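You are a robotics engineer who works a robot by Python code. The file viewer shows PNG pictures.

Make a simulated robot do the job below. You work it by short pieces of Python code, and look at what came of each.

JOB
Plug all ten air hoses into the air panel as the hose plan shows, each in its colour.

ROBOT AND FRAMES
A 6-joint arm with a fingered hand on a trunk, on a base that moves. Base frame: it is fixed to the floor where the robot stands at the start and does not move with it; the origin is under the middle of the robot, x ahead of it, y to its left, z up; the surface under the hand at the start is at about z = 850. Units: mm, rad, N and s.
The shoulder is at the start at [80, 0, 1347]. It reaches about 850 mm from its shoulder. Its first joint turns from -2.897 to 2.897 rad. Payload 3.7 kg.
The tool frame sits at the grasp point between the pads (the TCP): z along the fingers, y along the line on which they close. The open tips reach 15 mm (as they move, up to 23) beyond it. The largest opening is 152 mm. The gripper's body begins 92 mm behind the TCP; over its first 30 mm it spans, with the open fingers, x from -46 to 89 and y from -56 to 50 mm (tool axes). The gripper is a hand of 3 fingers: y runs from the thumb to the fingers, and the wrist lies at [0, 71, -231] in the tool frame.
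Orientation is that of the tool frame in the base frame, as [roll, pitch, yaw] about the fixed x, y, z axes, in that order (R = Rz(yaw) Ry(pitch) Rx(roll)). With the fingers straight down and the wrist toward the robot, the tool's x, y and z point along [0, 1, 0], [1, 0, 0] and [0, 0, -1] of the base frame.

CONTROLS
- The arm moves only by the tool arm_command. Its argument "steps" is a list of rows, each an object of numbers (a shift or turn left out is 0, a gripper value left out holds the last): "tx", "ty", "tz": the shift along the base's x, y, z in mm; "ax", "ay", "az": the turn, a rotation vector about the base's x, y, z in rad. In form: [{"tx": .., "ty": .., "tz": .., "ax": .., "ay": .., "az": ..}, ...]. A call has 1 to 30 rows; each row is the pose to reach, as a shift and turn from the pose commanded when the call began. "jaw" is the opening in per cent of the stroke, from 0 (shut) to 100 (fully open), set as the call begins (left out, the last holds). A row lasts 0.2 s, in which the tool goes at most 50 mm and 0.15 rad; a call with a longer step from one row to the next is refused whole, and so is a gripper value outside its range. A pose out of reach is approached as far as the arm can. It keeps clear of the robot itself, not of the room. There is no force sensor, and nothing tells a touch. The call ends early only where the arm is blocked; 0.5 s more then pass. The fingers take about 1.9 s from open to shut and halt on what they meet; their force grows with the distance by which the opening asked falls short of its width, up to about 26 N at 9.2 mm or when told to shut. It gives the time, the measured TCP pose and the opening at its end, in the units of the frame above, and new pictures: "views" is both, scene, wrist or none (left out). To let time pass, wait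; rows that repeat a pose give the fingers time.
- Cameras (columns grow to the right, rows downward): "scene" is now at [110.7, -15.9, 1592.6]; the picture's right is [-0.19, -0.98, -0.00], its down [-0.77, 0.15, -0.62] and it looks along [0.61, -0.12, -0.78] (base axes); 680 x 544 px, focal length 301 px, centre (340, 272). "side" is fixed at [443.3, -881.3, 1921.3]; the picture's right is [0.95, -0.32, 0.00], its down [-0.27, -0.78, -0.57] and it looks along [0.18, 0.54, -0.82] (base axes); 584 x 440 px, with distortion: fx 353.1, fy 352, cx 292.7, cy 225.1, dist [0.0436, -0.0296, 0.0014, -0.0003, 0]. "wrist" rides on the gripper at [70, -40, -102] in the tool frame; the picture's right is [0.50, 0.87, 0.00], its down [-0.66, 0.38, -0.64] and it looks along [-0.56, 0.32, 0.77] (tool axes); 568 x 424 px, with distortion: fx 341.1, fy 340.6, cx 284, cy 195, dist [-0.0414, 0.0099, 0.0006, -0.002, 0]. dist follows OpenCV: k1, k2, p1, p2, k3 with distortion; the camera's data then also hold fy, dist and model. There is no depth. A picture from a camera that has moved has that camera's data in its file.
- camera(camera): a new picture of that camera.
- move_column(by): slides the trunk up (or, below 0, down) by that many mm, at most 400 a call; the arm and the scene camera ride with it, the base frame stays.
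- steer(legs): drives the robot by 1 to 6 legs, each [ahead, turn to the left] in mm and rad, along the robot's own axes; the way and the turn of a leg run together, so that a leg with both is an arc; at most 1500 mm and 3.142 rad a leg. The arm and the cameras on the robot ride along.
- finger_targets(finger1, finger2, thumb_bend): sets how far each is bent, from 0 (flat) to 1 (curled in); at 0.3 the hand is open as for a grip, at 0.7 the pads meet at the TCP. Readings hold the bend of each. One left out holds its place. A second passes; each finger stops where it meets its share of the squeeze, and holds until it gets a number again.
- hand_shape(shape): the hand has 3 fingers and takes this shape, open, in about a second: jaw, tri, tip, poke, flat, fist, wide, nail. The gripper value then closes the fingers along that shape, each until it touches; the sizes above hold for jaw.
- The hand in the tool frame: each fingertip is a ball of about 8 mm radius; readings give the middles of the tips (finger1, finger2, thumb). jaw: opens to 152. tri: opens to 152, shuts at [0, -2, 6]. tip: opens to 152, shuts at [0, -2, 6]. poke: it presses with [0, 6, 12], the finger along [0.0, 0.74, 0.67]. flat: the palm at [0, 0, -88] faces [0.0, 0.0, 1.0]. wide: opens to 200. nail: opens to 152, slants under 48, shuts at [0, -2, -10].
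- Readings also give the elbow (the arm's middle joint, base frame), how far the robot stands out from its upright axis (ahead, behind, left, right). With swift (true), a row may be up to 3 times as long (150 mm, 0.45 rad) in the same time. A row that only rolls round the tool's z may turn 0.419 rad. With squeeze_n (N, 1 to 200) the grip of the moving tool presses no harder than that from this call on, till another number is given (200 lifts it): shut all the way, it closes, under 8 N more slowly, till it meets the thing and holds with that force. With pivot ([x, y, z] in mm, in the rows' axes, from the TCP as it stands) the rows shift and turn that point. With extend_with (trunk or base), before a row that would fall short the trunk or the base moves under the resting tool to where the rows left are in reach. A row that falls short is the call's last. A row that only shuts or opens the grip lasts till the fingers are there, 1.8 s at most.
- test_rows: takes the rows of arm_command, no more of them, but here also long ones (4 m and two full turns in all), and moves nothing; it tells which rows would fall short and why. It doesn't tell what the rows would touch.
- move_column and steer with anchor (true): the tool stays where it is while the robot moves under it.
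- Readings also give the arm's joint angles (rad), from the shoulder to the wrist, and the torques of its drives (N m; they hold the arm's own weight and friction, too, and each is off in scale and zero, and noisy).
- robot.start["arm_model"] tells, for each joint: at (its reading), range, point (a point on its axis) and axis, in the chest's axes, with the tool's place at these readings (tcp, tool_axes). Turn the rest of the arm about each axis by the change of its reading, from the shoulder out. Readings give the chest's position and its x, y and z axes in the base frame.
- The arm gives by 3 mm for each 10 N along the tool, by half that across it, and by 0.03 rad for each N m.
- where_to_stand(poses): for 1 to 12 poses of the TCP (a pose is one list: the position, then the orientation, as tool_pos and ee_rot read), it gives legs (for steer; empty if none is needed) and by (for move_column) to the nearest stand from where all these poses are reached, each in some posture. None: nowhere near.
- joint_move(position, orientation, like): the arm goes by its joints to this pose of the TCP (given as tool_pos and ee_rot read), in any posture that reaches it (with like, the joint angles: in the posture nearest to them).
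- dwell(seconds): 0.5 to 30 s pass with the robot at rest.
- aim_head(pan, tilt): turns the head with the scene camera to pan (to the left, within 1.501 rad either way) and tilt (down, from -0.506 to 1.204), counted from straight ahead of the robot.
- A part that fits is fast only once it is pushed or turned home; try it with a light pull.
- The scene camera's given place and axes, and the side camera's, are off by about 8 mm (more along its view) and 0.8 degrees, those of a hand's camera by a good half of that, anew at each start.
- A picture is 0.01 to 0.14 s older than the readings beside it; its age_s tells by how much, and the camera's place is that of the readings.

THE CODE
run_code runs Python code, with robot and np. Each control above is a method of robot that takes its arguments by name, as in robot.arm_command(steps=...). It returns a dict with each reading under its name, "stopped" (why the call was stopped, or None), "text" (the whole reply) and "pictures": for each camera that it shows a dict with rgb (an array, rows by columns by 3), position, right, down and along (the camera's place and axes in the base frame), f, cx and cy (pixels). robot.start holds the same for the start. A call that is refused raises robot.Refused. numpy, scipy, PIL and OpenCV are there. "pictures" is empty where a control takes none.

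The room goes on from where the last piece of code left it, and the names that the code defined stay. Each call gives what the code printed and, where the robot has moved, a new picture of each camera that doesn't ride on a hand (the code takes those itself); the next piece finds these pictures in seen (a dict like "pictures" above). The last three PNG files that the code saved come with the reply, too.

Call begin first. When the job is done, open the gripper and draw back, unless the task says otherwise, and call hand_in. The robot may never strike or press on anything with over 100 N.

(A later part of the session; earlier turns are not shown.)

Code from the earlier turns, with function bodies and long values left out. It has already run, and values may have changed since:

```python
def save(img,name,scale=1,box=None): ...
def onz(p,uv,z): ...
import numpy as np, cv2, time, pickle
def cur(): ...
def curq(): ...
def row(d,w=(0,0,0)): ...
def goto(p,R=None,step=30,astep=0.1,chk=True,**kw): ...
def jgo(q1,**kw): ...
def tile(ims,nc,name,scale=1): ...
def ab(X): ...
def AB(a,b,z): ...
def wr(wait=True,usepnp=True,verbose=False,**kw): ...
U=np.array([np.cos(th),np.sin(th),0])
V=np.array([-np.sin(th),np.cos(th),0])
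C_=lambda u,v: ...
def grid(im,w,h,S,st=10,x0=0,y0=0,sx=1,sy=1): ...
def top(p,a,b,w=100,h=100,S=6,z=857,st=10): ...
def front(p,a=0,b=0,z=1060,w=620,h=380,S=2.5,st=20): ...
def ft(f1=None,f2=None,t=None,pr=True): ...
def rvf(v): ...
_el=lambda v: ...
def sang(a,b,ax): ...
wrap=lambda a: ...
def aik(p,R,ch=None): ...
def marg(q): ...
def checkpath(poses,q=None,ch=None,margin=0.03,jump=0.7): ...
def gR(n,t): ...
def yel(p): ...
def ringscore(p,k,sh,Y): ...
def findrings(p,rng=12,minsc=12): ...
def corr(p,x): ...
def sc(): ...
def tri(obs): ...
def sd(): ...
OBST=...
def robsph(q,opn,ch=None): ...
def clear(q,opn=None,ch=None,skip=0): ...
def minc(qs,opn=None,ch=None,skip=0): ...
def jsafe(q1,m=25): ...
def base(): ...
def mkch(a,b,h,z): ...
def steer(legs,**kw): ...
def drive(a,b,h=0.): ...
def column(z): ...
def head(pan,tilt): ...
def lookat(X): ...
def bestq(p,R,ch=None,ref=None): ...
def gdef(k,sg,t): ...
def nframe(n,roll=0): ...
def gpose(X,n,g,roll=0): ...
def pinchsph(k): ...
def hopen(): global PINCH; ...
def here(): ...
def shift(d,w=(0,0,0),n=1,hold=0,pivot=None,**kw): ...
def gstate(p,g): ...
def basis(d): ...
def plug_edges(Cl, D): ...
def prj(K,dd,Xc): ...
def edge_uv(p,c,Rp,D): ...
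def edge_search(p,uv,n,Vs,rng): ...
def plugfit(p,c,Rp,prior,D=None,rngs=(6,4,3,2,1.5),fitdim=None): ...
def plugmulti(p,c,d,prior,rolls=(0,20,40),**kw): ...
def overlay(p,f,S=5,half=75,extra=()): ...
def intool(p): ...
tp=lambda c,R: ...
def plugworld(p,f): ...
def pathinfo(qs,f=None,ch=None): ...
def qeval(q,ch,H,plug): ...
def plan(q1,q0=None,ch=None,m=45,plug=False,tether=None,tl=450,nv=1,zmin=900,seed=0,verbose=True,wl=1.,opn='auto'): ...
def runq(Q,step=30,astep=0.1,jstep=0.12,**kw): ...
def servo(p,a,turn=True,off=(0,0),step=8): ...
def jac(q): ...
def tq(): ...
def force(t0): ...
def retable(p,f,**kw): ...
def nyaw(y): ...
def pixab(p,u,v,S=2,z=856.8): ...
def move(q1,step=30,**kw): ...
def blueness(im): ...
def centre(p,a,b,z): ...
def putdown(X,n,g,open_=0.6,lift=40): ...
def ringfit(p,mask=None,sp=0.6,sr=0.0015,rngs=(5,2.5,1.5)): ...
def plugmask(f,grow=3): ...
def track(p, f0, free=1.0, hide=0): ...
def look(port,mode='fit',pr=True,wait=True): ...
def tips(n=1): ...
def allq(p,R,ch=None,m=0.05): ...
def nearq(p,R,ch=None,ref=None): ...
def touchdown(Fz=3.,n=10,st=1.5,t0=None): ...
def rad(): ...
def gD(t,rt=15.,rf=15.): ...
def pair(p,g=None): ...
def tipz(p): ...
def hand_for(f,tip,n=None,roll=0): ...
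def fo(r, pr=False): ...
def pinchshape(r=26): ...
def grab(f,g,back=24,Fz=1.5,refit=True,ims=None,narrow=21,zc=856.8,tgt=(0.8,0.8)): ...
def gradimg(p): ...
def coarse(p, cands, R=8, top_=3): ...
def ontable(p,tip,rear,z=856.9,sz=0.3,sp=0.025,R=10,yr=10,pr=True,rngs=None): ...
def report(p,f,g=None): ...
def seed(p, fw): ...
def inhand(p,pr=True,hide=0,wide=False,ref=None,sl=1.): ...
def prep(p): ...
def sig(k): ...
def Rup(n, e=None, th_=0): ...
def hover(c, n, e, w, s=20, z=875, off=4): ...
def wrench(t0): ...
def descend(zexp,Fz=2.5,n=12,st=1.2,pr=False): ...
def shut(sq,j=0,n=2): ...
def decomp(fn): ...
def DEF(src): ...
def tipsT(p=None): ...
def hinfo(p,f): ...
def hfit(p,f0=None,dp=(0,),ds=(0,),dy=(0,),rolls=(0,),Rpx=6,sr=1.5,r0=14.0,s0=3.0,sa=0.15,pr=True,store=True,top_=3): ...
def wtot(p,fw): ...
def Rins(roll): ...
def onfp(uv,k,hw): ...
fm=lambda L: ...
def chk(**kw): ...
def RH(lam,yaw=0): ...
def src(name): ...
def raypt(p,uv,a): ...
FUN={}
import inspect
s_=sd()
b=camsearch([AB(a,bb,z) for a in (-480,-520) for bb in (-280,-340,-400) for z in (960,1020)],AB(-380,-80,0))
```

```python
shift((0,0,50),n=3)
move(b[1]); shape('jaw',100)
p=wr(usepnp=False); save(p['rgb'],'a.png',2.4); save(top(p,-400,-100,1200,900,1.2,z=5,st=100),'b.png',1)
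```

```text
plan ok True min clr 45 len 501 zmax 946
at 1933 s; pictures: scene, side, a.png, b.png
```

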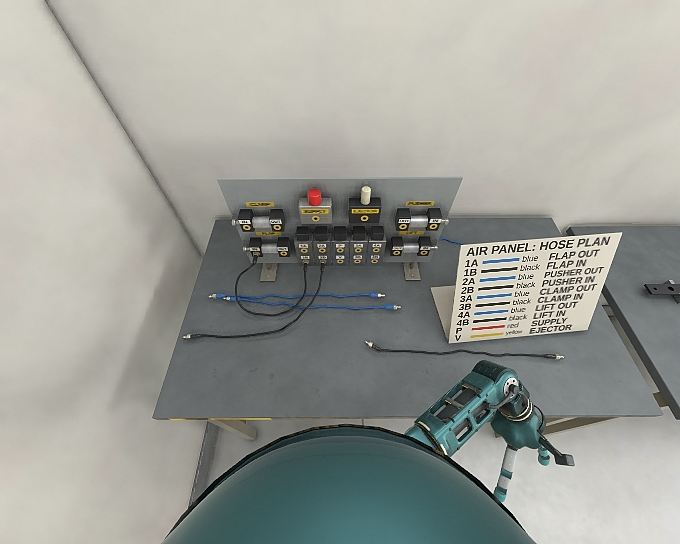

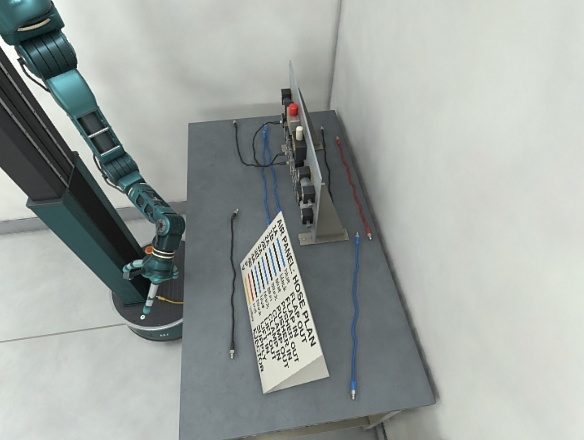

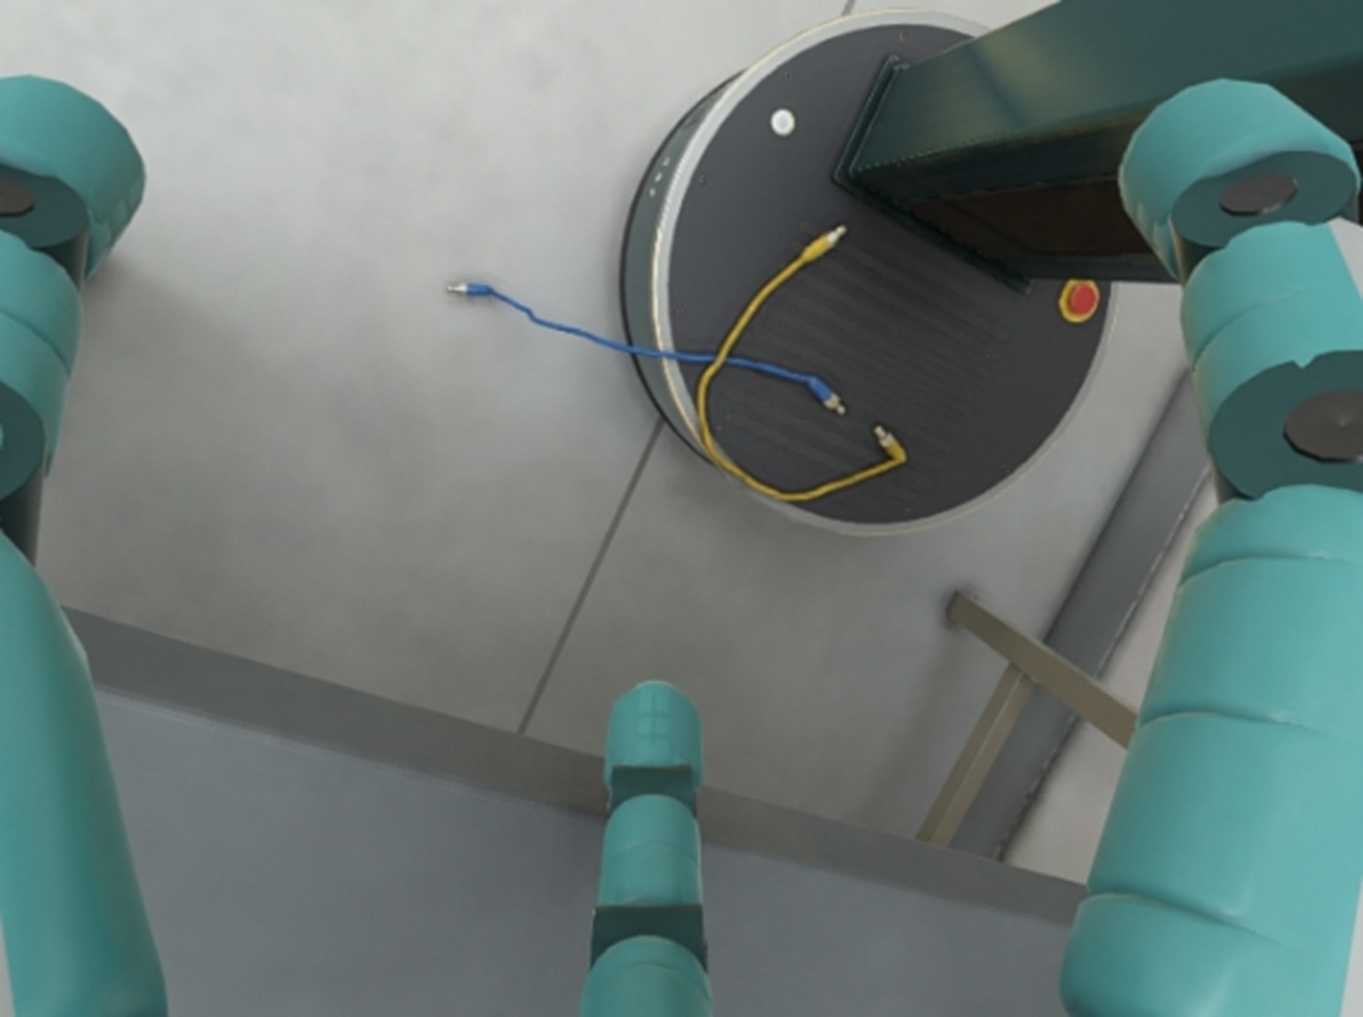

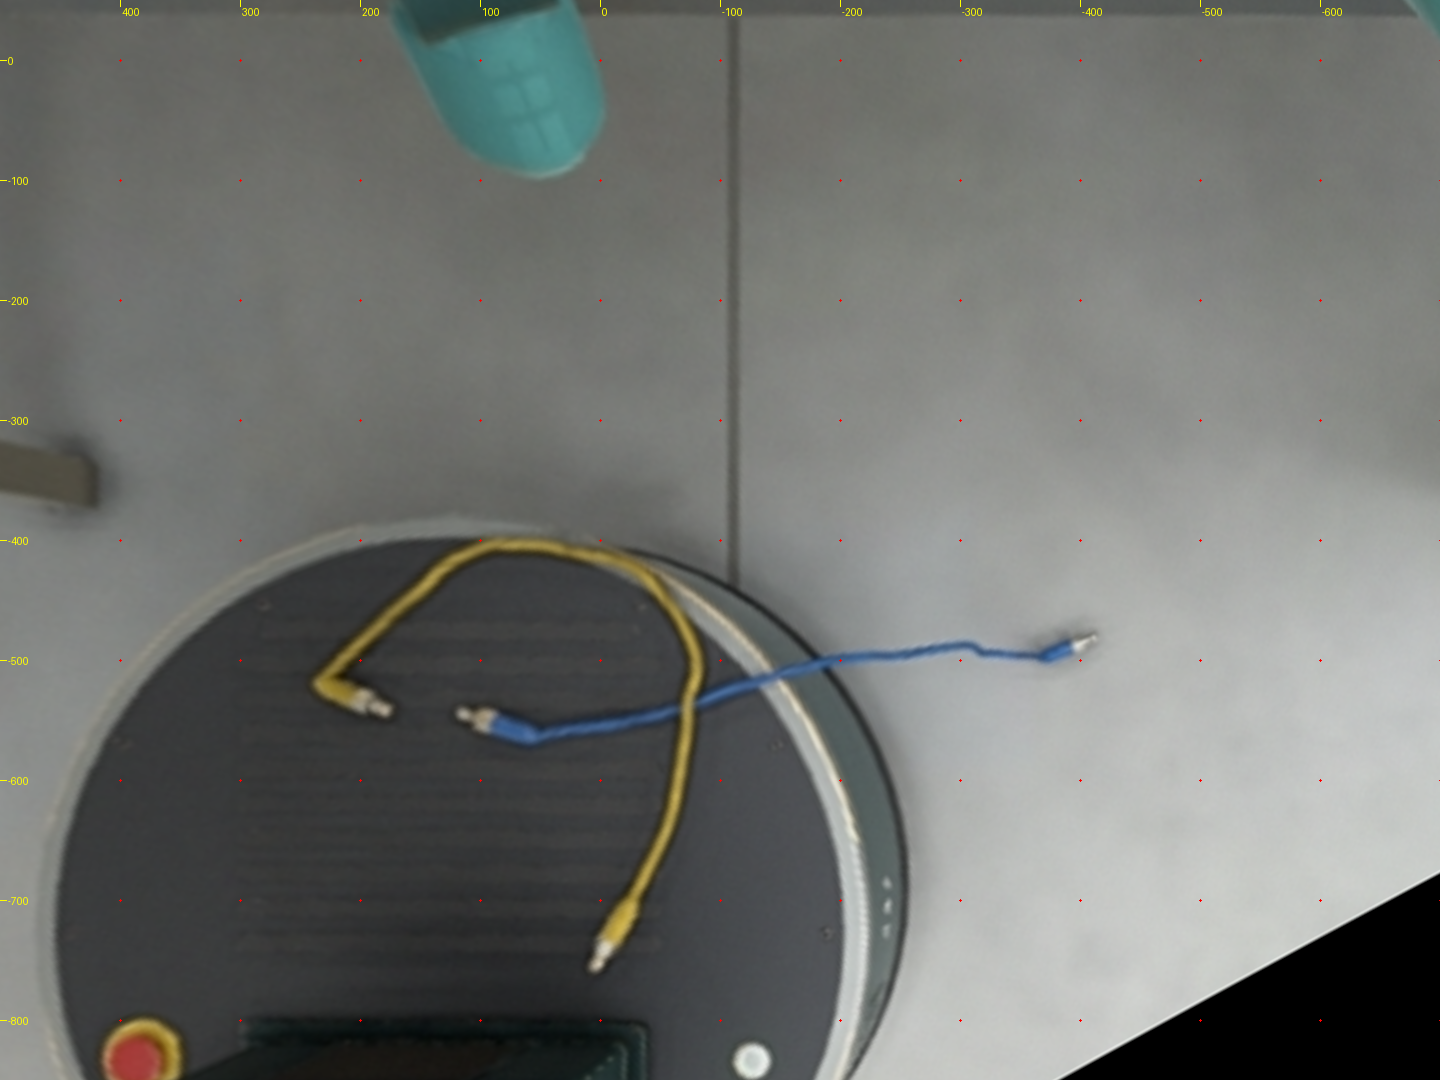

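```python
pw=p
X=tri([(s_,np.array((157.2,296.6))),(pw,np.array((843,229))/2.4)]); print(X)
X=X[0] if isinstance(X,(tuple,list)) else X
print(ab(X))
zd=ab(X)[2]
save(top(pw,-560,-50,700,500,2,z=zd,st=50),'a.png',1)
a0=base()[0]
for (da,b) in ((180,50),(250,-50),(140,-150),(0,-110),(160,-20)):
    for zt in (800,950,1100,1200,1300):
        ch=mkch(a0,0,0,zt); out=[]
        for yaw in range(0,360,30):
            q=bestq(AB(a0+da,b,zd),RH(0,yaw),ch)
            if q is not None: out.append('%d:%.2f/%d'%(yaw,qm(q),selfclr(q,24,ch)))
        print(da,b,zt,out)
print(robot.start['arm_model'])
```

```text
(array([ 33.847,  58.24 , 187.009]), array([0.939, 0.939]))
[-713.56   -64.868  187.009]
180 50 800 ['120:-0.12/-36', '150:-0.22/-36', '180:-0.32/-36', '210:-0.37/-83', '240:-0.30/-108', '270:-0.20/-108', '300:-0.10/-90']
180 50 950 ['0:0.24/-35', '30:0.25/-36', '60:0.23/-36', '90:0.18/-36', '120:0.11/-36', '150:0.02/-36', '180:-0.06/-36', '210:-0.09/-80', '240:-0.04/-69', '270:0.04/-41', '300:0.13/-35', '330:0.20/-35']
180 50 1100 []
180 50 1200 []
180 50 1300 []
250 -50 800 ['60:0.10/-36', '90:-0.00/-57', '120:-0.10/-91', '150:-0.18/-113', '180:-0.17/-75', '210:-0.10/-63', '240:0.01/-35', '270:0.08/-35']
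250 -50 950 ['0:0.19/-35', '30:0.23/-36', '60:0.29/-36', '90:0.22/-36', '120:0.12/-36', '150:0.06/-36', '180:0.06/-35', '210:0.13/-35', '240:0.23/-35', '270:0.29/-35', '300:0.22/-35', '330:0.18/-35']
250 -50 1100 []
250 -50 1200 []
250 -50 1300 []
140 -150 800 ['0:0.03/-35', '30:-0.01/-36', '60:-0.12/-53', '90:-0.21/-37', '120:-0.23/-35', '150:-0.16/-35', '180:-0.06/-35', '210:0.04/-35']
140 -150 950 ['0:0.30/-35', '30:0.21/-35', '60:0.11/-36', '90:0.04/-36', '120:0.02/-35', '150:0.07/-35', '180:0.16/-35', '210:0.26/-35', '240:0.28/-35', '270:0.24/-35', '300:0.23/-35', '330:0.26/-35']
140 -150 1100 []
140 -150 1200 []
140 -150 1300 []
0 -110 800 ['0:-0.17/-59', '30:-0.27/-40', '60:-0.30/-35', '90:-0.24/-49', '120:-0.13/-85', '150:-0.03/-73', '330:-0.07/-35']
0 -110 950 ['0:0.06/-59', '30:-0.02/-40', '60:-0.04/-35', '90:0.01/-49', '120:0.10/-85', '150:0.19/-79', '180:0.27/-66', '210:0.30/-47', '240:0.29/-35', '270:0.30/-35', '300:0.24/-35', '330:0.15/-35']
0 -110 1100 []
0 -110 1200 []
0 -110 1300 []
160 -20 800 ['60:-0.14/-95', '90:-0.22/-67', '120:-0.32/-46', '150:-0.42/-55', '180:-0.42/-35', '210:-0.32/-35', '240:-0.23/-35', '270:-0.14/-38']
160 -20 950 ['0:0.17/-35', '30:0.14/-36', '60:0.09/-36', '90:0.02/-37', '120:-0.05/-47', '150:-0.13/-58', '180:-0.13/-35', '210:-0.06/-35', '240:0.02/-35', '270:0.09/-35', '300:0.14/-35', '330:0.17/-35']
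160 -20 1100 []
160 -20 1200 []
160 -20 1300 []
{'at': [0.79273, 1.21876, 0.0, 0.31852, -0.53041, -2.0101, -0.90513], 'range': [[-2.86234, 2.86234], [-1.15192, 2.16421], [0.0, 0.0], [0.03491, 2.56563], [-2.86234, 2.86234], [-2.00713, 0.95993], [-3.00197, 3.00197]], 'point': [[80.0, 0.2, 98.3], [80.0, 0.2, 0.1], [147.4, -68.3, -35.2], [313.3, -236.6, -84.7], [371.2, -295.4, -122.5], [496.1, -422.1, -128.5], [451.1, -422.1, -182.1]], 'axis': [[0.0, -0.0002, -1.0], [-0.7123, -0.7019, 0.0001], [0.0, 0.0, 0.0], [-0.7123, -0.7019, 0.0001], [0.7015, -0.7119, -0.0334], [-0.6025, -0.6174, 0.5057], [-0.6428, -0.0002, -0.766]], 'slides': [False, False, False, False, False, False, False], 'tcp': [425.4, -422.1, -359.0], 'tool_axes': [[0.0001, 1.0, -0.0003], [1.0, -0.0001, 0.0], [0.0, -0.0003, -1.0]]}
at 1933 s; pictures: a.png
```

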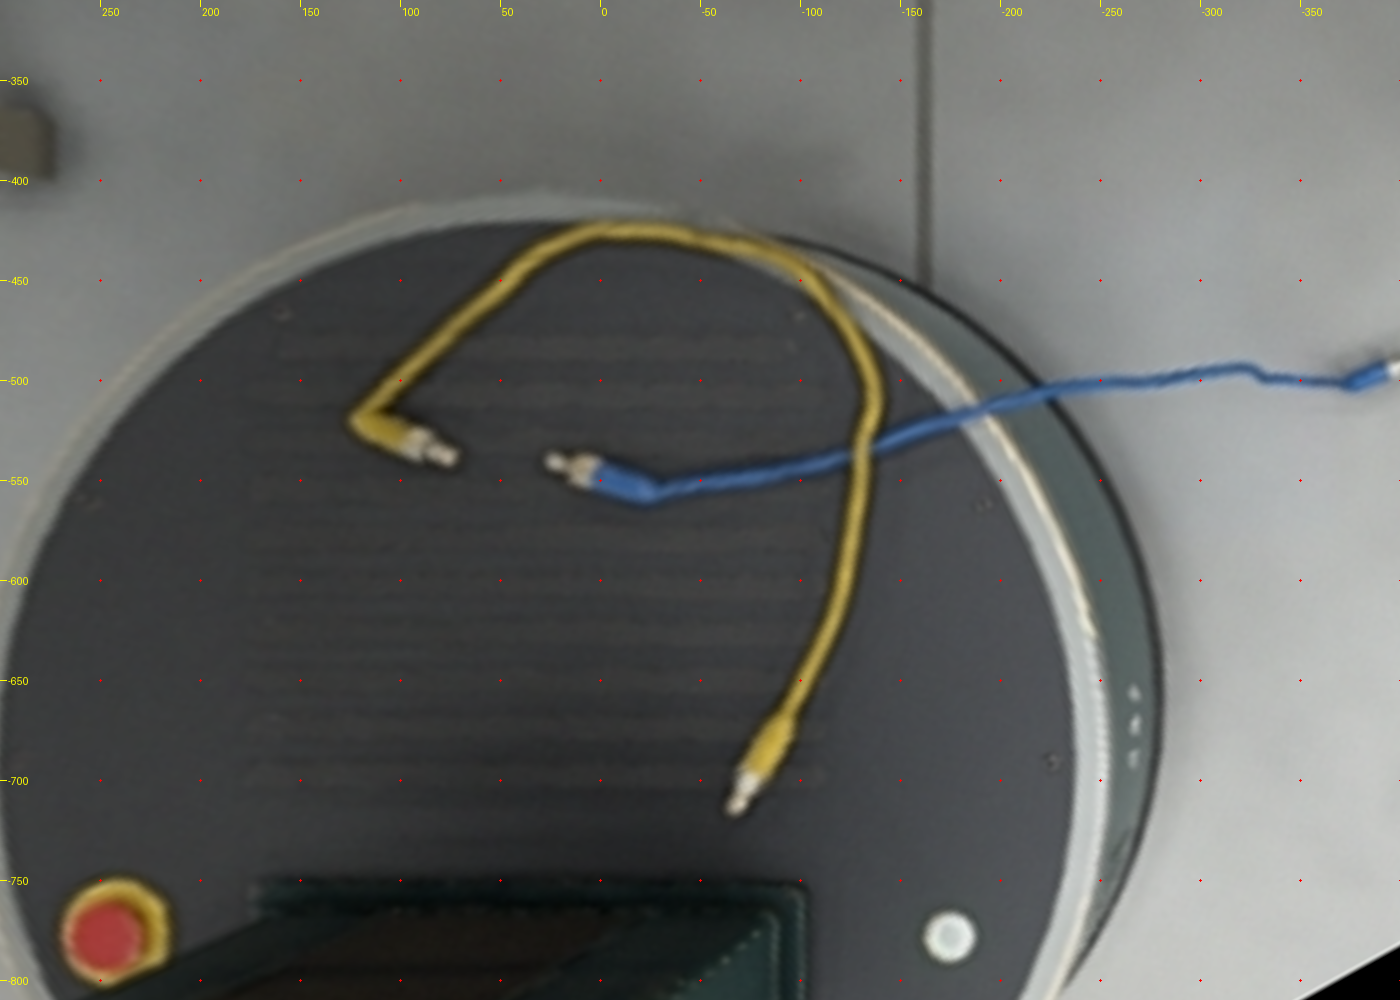

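```python
toa(-860,False); p=wr(usepnp=False); im1=p['rgb']
toa(-1040,False); print(base())
p=wr(usepnp=False); tile([im1,p['rgb']],2,'a.png',1.3); save(top(p,base()[0]+150,-80,900,700,1.5,z=240,st=50),'b.png',1)
```

```text
(np.float64(-1035.791998456891), np.float64(1.9054803216147458), np.float64(-0.004406661318896443), np.float64(1466.2))
at 1938 s; pictures: scene, side, a.png, b.png
```

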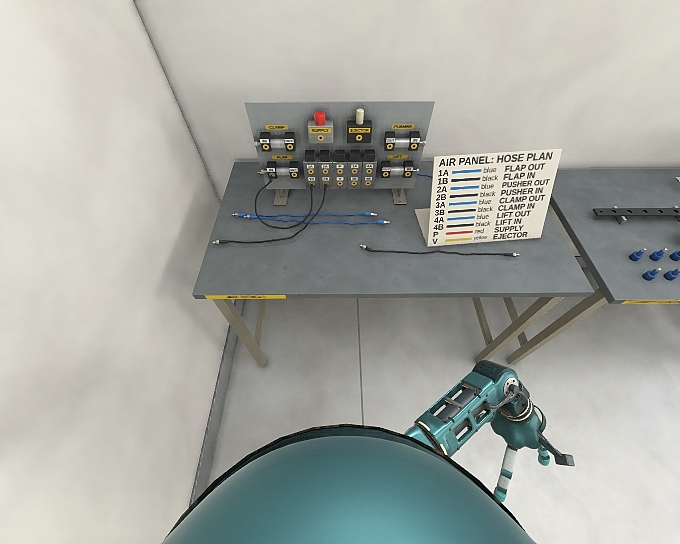

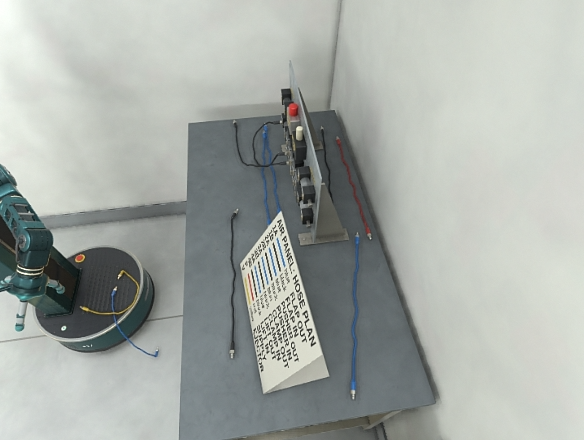

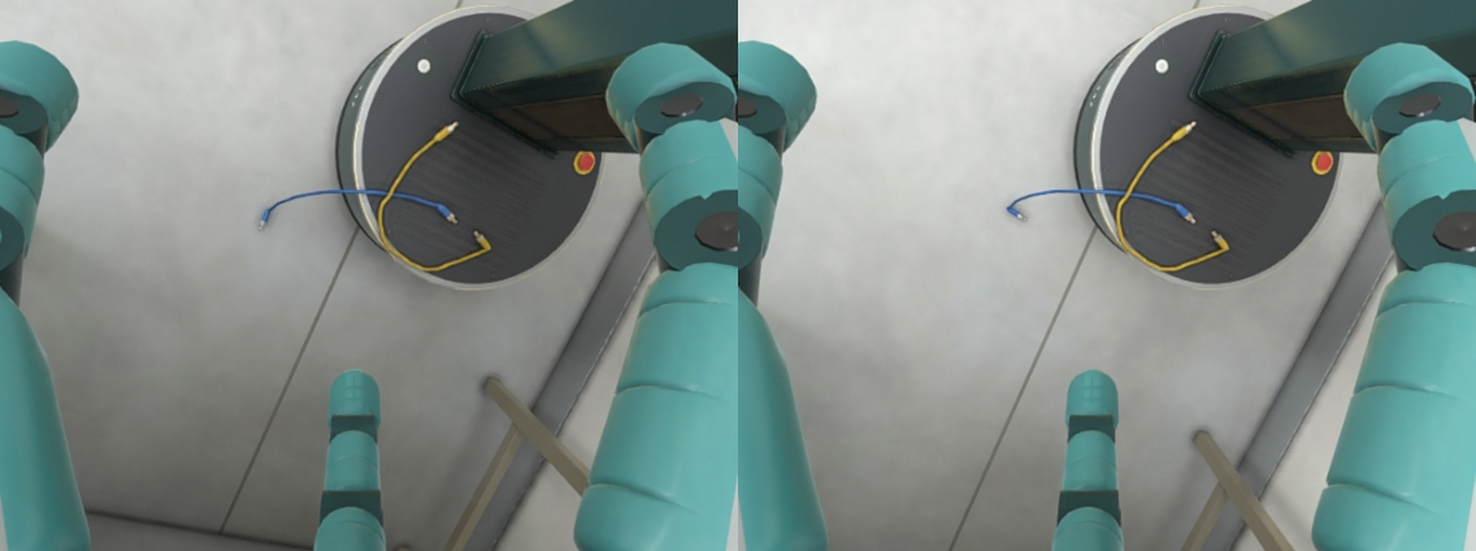

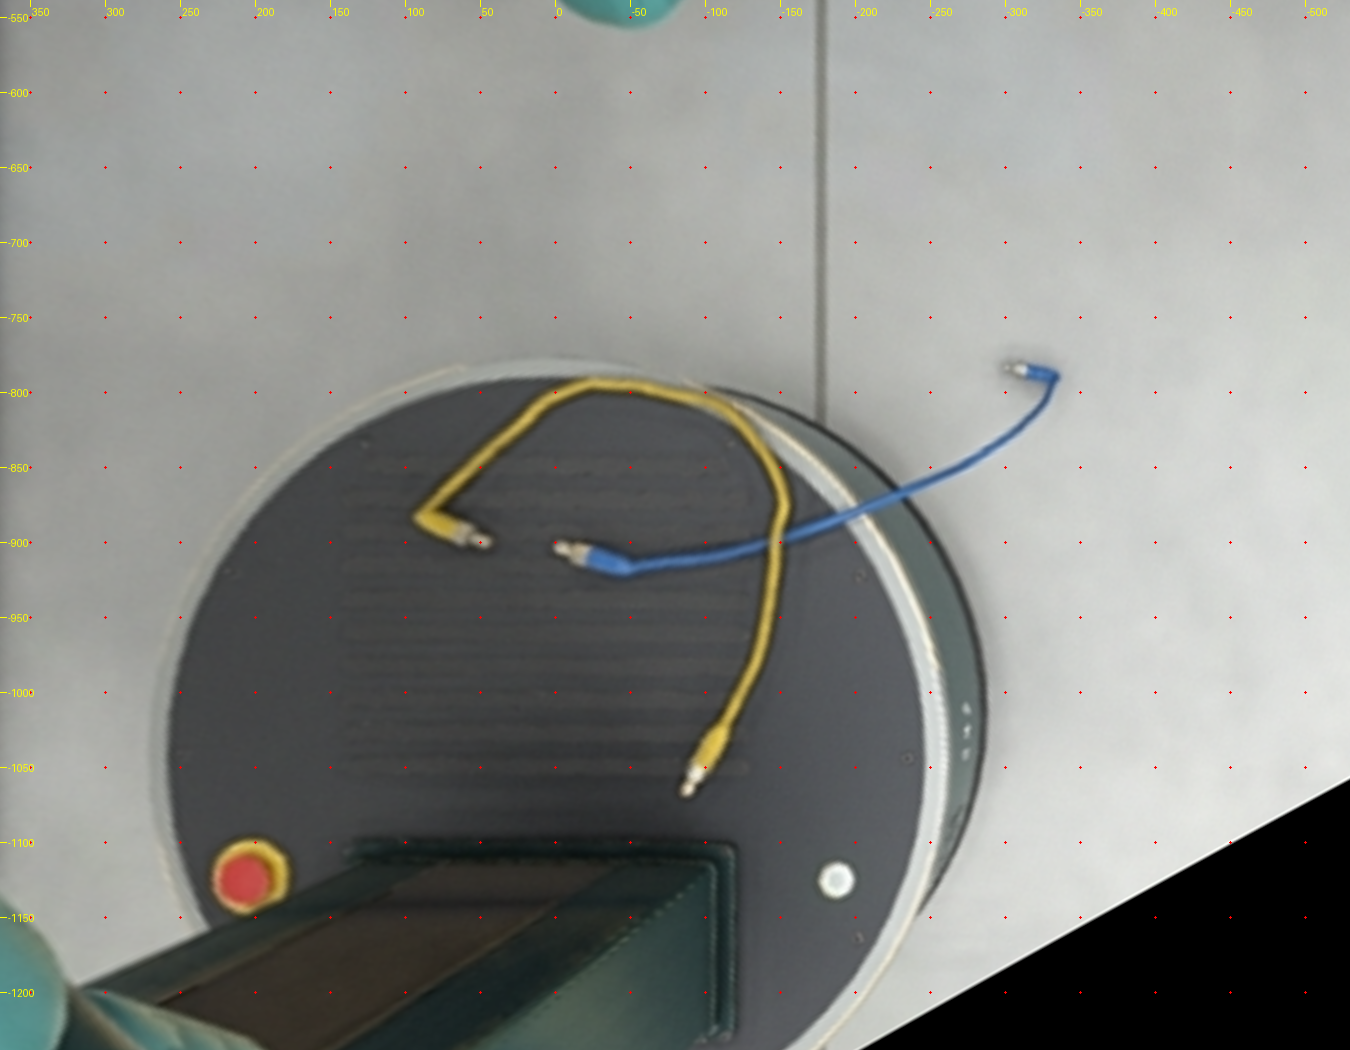

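```python
DEF('''
def selfclr(q,opn=24,ch=None,deck=False):
    P,r=robsph(q,opn,ch); cp,cR=ch or chest(); L=(P-cp)@cR; n=len(P)-21
    idx=list(range(n))+list(range(n+7,n+21)); L=L[idx]; r=r[idx]
    d1=boxd(L,[-260,-130,-2000],[-55,130,0])-r
    if not deck: return d1.min()
    W=L@cR.T+cp; rr=np.hypot(L[:,0],L[:,1]); d2=np.hypot(np.maximum(rr-265,0),np.maximum(W[:,2]-250,0))-r
    return min(d1.min(),d2.min())
def hosez(a,b,z,yaw,k,sg):
    w=FD[k]; e=sg*np.cross(EZ_,w); return hover(AB(a,b,z),nyaw(np.radians(yaw)),e,w,s=0,z=z,off=3)
''')
a0,b0,h0,z0=base(); res=[]
for zt in (900,940,980,1020):
    ch=mkch(a0,b0,h0,zt)
    for k in range(3):
        for sg in (1,-1):
            qs=[bestq(*hosez(-845,45,z,-45,k,sg),ch) for z in (330,248)]
            if any(q is None for q in qs): continue
            res.append((round(min(qm(q) for q in qs),2),zt,k,sg,round(min(selfclr(q,24,ch) for q in qs)),qs[0].round(2)))
for r_ in sorted(res,key=lambda r:-r[0])[:10]: print(r_)
print(curq())
```

```text
(np.float64(0.1), 1020, 0, 1, 32, array([-0.14, -0.26,  1.49,  0.26, -1.88,  0.39]))
(np.float64(0.1), 1020, 2, -1, 47, array([-0.53, -0.23,  1.47, -0.18, -1.91, -0.26]))
(np.float64(0.0), 1020, 1, 1, 29, array([-0.87, -0.36,  1.56, -0.56, -1.63, -0.87]))
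(np.float64(-0.02), 1020, 1, -1, -8, array([ 0.16, -0.38,  1.57,  0.63, -1.53,  1.01]))
(np.float64(-0.05), 980, 1, 1, 19, array([-0.87, -0.41,  1.75, -0.57, -1.76, -0.95]))
(np.float64(-0.07), 980, 1, -1, -24, array([ 0.16, -0.43,  1.77,  0.63, -1.65,  1.1 ]))
(np.float64(-0.08), 940, 1, 1, 12, array([-0.87, -0.44,  1.93, -0.59, -1.88, -1.03]))
(np.float64(-0.1), 940, 1, -1, -35, array([ 0.16, -0.46,  1.94,  0.64, -1.77,  1.18]))
(np.float64(-0.12), 900, 1, -1, -41, array([ 0.16, -0.48,  2.11,  0.66, -1.88,  1.27]))
(np.float64(-0.16), 1020, 0, -1, 3, array([-0.94, -0.52,  1.64, -0.8 , -0.99, -1.53]))
[ 0.953  0.175  1.384 -0.812 -1.253 -2.545]
at 1938 s; pictures: none, as the robot has not moved
```

```python
decomp(qm); decomp(column); decomp(jgo); decomp(runq)
for (ga,gb,gy) in ((-796,-45,80),(-825,22,-45+180)):
  res=[]
  for zt in (980,1020,1050,1080):
    ch=mkch(a0,b0,h0,zt)
    for k in range(3):
        for sg in (1,-1):
            qs=[bestq(*hosez(ga,gb,z,gy,k,sg),ch) for z in (320,248)]
            if any(q is None for q in qs): continue
            res.append((round(min(qm(q) for q in qs),2),zt,k,sg,round(min(selfclr(q,24,ch) for q in qs)),qs[0].round(2)))
  for r_ in sorted(res,key=lambda r:-r[0])[:6]: print(r_)
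```

```text
min marg q c1 q 1 [] 0.36 + abs q 4 [] c1 0.2 - q 2 [] 0.45 - 0.6 * c4 ret
abs z base c0 3 [] - c1 4 bool(>) ?
float np .clip z base c0 3 [] - -400 400 c3 c1 =>dz upd robot .move_column dz ('by',) c1 c1 =>r
bad r c1 ? Halt c0
abs dz c1 400 bool(<) ? ret
abs z base c0 3 [] - c1 4 bool(>) ? ret ret
follow jposes np .array q1 float c2 c1 L1 kw c1 ret
0 ('interp1d',) =>interp1d
interp1d np .linspace 0 1 len Q c1 c3 Q 0 ('axis',) c3 np .linspace 0 1 400 c3 c1 =>Qf cur c0 =>('p0', 'R0') wfk Qf 0 [] c1 =>('pm', 'Rm') logR R0 Rm .T @ c1 =>w0
Qf q L0 =>q wfk q c1 =>PS =>q enumerate PS c1 i p R L0 =>i =>p =>R p p0 pm - 1 i 399 / - * + rv w0 1 i 399 / - * c1 R @ L2 =>PS =>p =>i =>R
np .r_ 0 np .cumsum zip PS PS 1 None Qf Qf 1 None c4 a b qa qb L0 =>a =>b =>qa =>qb max np .linalg .norm a 0 [] b 0 [] - c1 step / np .arccos np .clip np .trace a 1 [] b 1 [] .T @ c1 1 - 2 / -1 1 c3 c1 astep / np .abs qa qb - c1 .max c0 jstep / c3 =>qb =>qa =>b =>a c1 L2 [] =>c
max int np .ceil c -1 [] c1 c1 1 c2 =>n range n c1 i L0 =>i min int np .searchsorted c c -1 [] i 1 + * n / 1e-09 - c2 c1 399 c2 =>idx =>i 399 idx -1 []=
follow idx i L0 =>('i', 'PS') i [] =>i L1 kw c1 =>r
np .abs curq c0 Q -1 [] - c1 .max c0 0.25 bool(>) ? print 'posture differs' curq c0 Q -1 [] c3
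r ret
=>q =>R =>p =>i
=>qb =>qa =>b =>a
=>i
=>i
(np.float64(0.21), 1020, 0, -1, 71, array([ 0.54, -0.15,  1.35,  0.42, -1.76,  0.64]))
(np.float64(0.18), 1020, 1, -1, 59, array([-0.05, -0.18,  1.38, -0.5 , -1.7 , -0.77]))
(np.float64(0.13), 980, 1, -1, 42, array([-0.05, -0.23,  1.59, -0.51, -1.84, -0.84]))
(np.float64(0.11), 1020, 2, 1, 95, array([ 0.24, -0.07,  1.27, -0.05, -1.9 , -0.07]))
(np.float64(0.1), 980, 0, -1, 56, array([ 0.54, -0.2 ,  1.56,  0.44, -1.91,  0.71]))
(np.float64(0.1), 1050, 1, 1, 44, array([ 0.69, -0.26,  1.31,  0.77, -1.18,  1.22]))
(np.float64(0.16), 1020, 2, 1, 56, array([-0.38, -0.19,  1.39, -0.27, -1.84, -0.4 ]))
(np.float64(0.13), 1020, 0, -1, 54, array([-0.01, -0.19,  1.39,  0.18, -1.87,  0.26]))
(np.float64(0.11), 1050, 1, 1, 37, array([ 0.28, -0.25,  1.3 ,  0.58, -1.48,  0.84]))
(np.float64(0.07), 1050, 1, -1, 34, array([-0.66, -0.29,  1.33, -0.65, -1.4 , -0.94]))
(np.float64(0.06), 1020, 1, 1, 20, array([ 0.28, -0.3 ,  1.48,  0.58, -1.58,  0.91]))
(np.float64(0.01), 980, 1, 1, 3, array([ 0.28, -0.35,  1.68,  0.59, -1.71,  0.99]))
at 1938 s; pictures: none, as the robot has not moved
```

```python
ch=mkch(a0,b0,h0,1020); q=bestq(*hosez(-825,22,335,135,2,1),ch); print(q.round(2))
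shape('nail',24)
Q=[curq()+(q-curq())*t for t in np.linspace(0,1,20)]; print(minc(Q,24),min(selfclr(x) for x in Q))
jgo(q); column(1020); print(ab(cur()[0]),curq().round(2),base())
r=robot.test_rows(steps=[row((0,0,-d),(0,0,0)) for d in (20,40,50,60,70,80,90,100)]); print(r['text'])
p=wr(usepnp=False); save(p['rgb'],'a.png',2)
```

```text
[-0.38 -0.22  1.47 -0.27 -1.9  -0.41]
(np.float64(256.59826943035944), 'table') 48.99372606063213
[-824.061   23.09   332.3  ] [-0.37 -0.22  1.47 -0.28 -1.9  -0.42] (np.float64(-1040.6202151102214), np.float64(1.6082868686209129), np.float64(-0.004523770906135649), np.float64(1018.5))
would fall short: row 7, 8 (row 7: the arm would meet the robot's body; short by 9.0 mm and 0.0 rad; no clear posture reaches the last pose from here; it does with the base -200.0 mm ahead and 0.0 to the left and the trunk moved by -150.0; with extend_with the robot looks for a place from which the rows are in reach)
fingertips at the last pose, as now bent (base frame): [[-60.0, 191.0, 242.0], [-35.0, 154.0, 242.0], [-80.0, 151.0, 242.0]]
at 1954 s; pictures: scene, side, a.png
```

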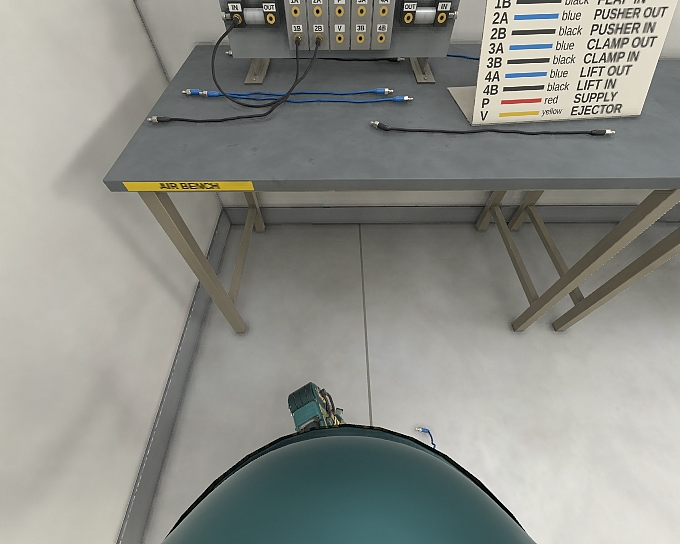

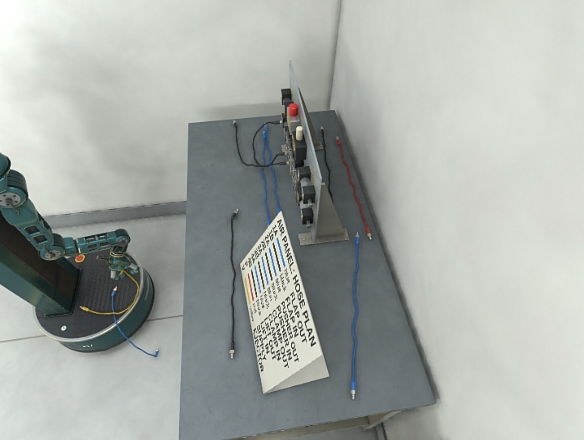

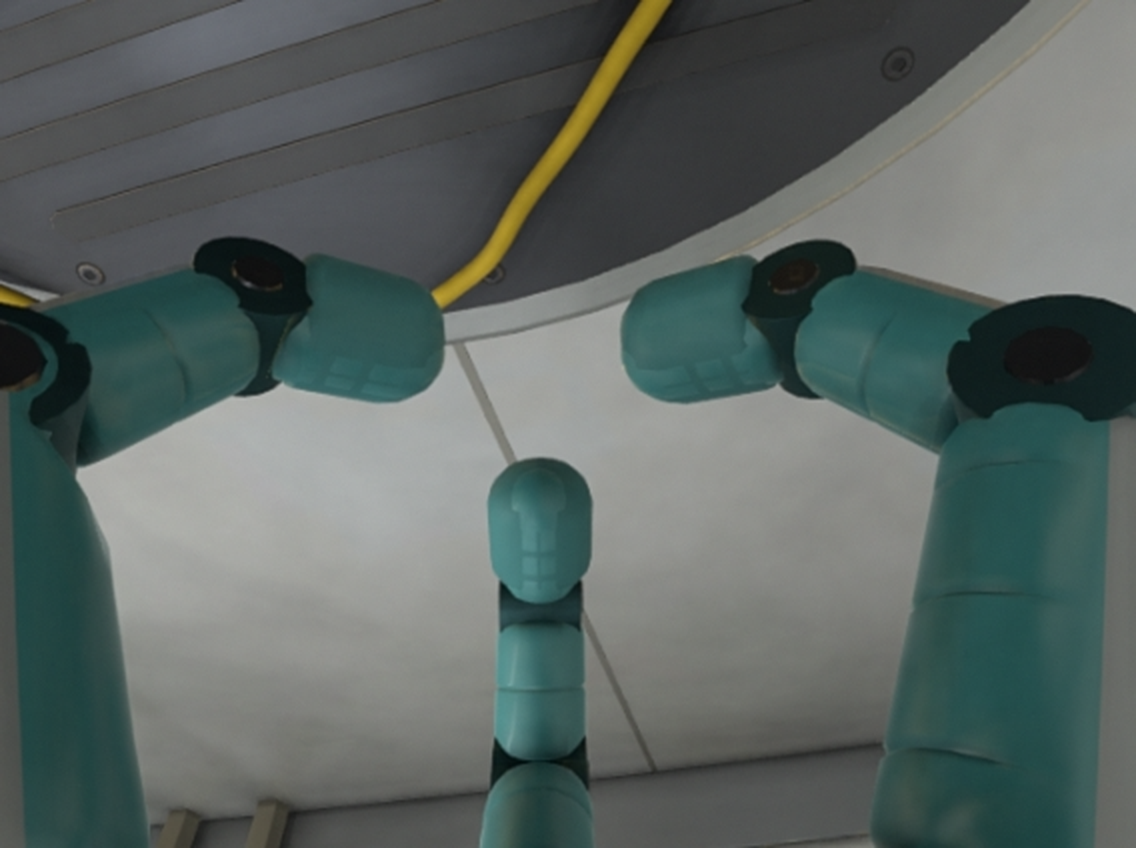

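```python
p1=p
shift(-45*V+10*U,n=4,hold=2); p2=wr(usepnp=False)
tile([p1['rgb'],p2['rgb']],2,'a.png',1.3)
ims=[top(pp,-830,0,240,160,3,z=240,st=20) for pp in (p1,p2)]; tile(ims,2,'b.png',1)
```

```text
at 1956 s; pictures: scene, side, a.png, b.png
```

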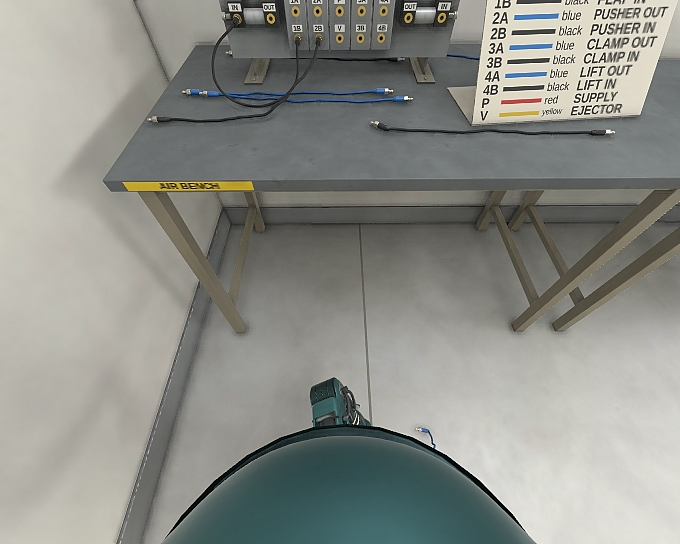

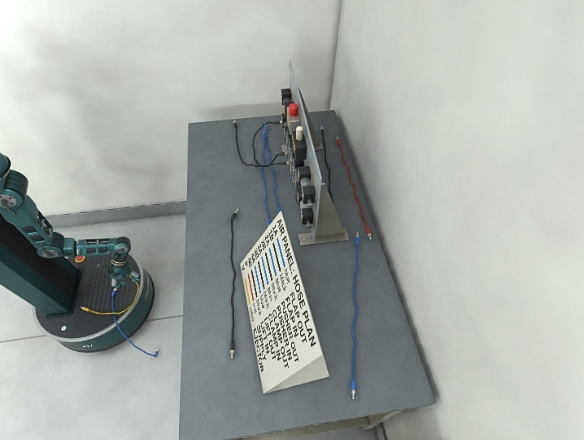

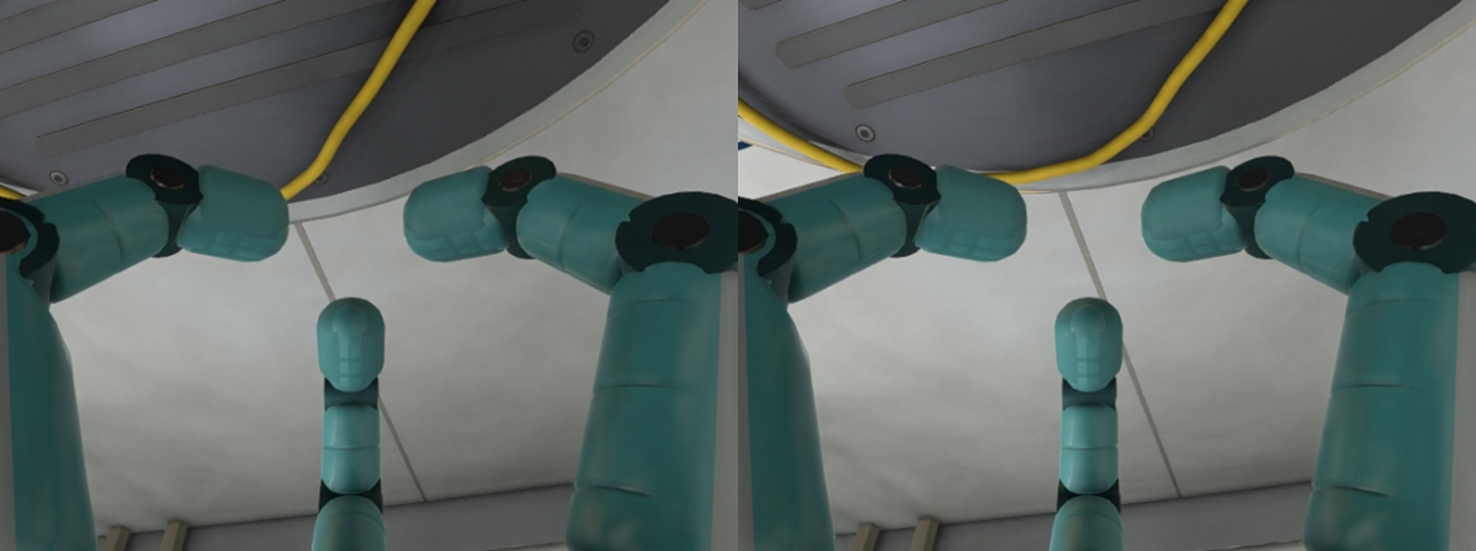

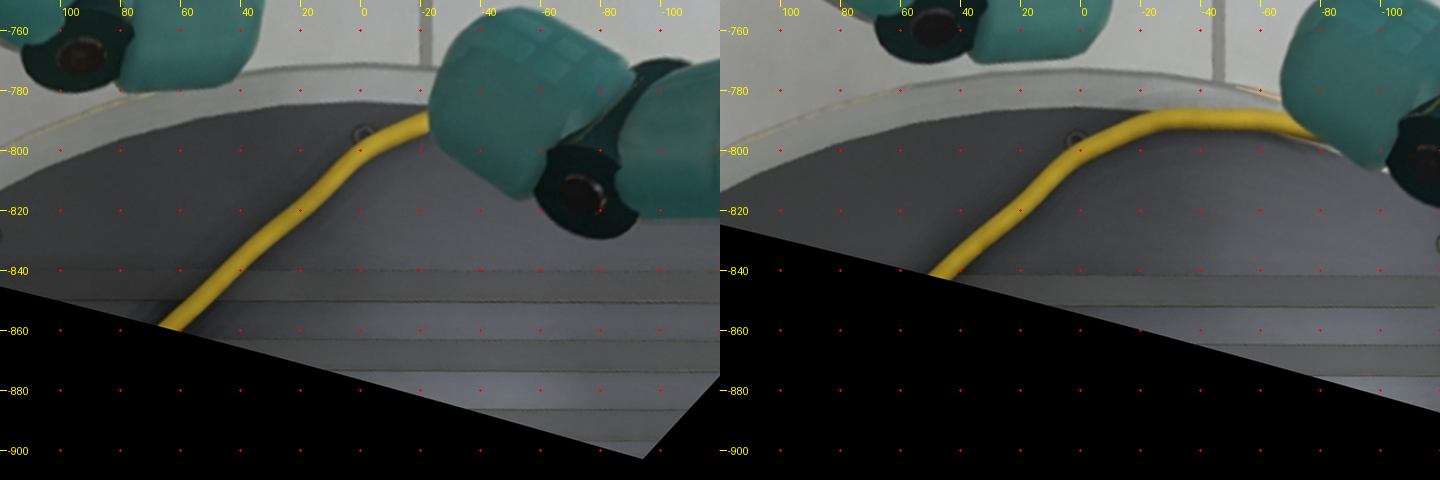

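```python
for u1,u2 in (((58,177),(127,133)),((321,178),(409,134))):
    X,e=tri([(p1,np.array(u1)/1.3-0.12),(p2,np.array(u2)/1.3-0.12)]); print(ab(X).round(1),e)
X,R=hosez(-826,26,285,135,2,1); goto(X,R,step=12,hold=1)
p3=wr(usepnp=False); save(p3['rgb'],'a.png',2)
ims=[top(pp,-830,20,160,160,3,z=z,st=20) for z in (243,253) for pp in (p1,p2,p3)]; tile(ims,3,'b.png',1)
print(robot.test_rows(steps=[row((0,0,-d),(0,0,0)) for d in (20,28,31,34,37,40)])['text'])
```

```text
[-835.  -114.6  252.8] [0.162 0.162]
[-801.2    1.9  250.6] [0.561 0.561]
would fall short: row 6 (row 6: the arm would meet the robot's body; short by 5.0 mm and 0.0 rad; no clear posture reaches the last pose from here; it does with the base -200.0 mm ahead and 0.0 to the left and the trunk moved by -150.0; with extend_with the robot looks for a place from which the rows are in reach)
fingertips at the last pose, as now bent (base frame): [[-60.0, 195.0, 255.0], [-35.0, 158.0, 255.0], [-80.0, 155.0, 255.0]]
at 1958 s; pictures: scene, side, a.png, b.png
```

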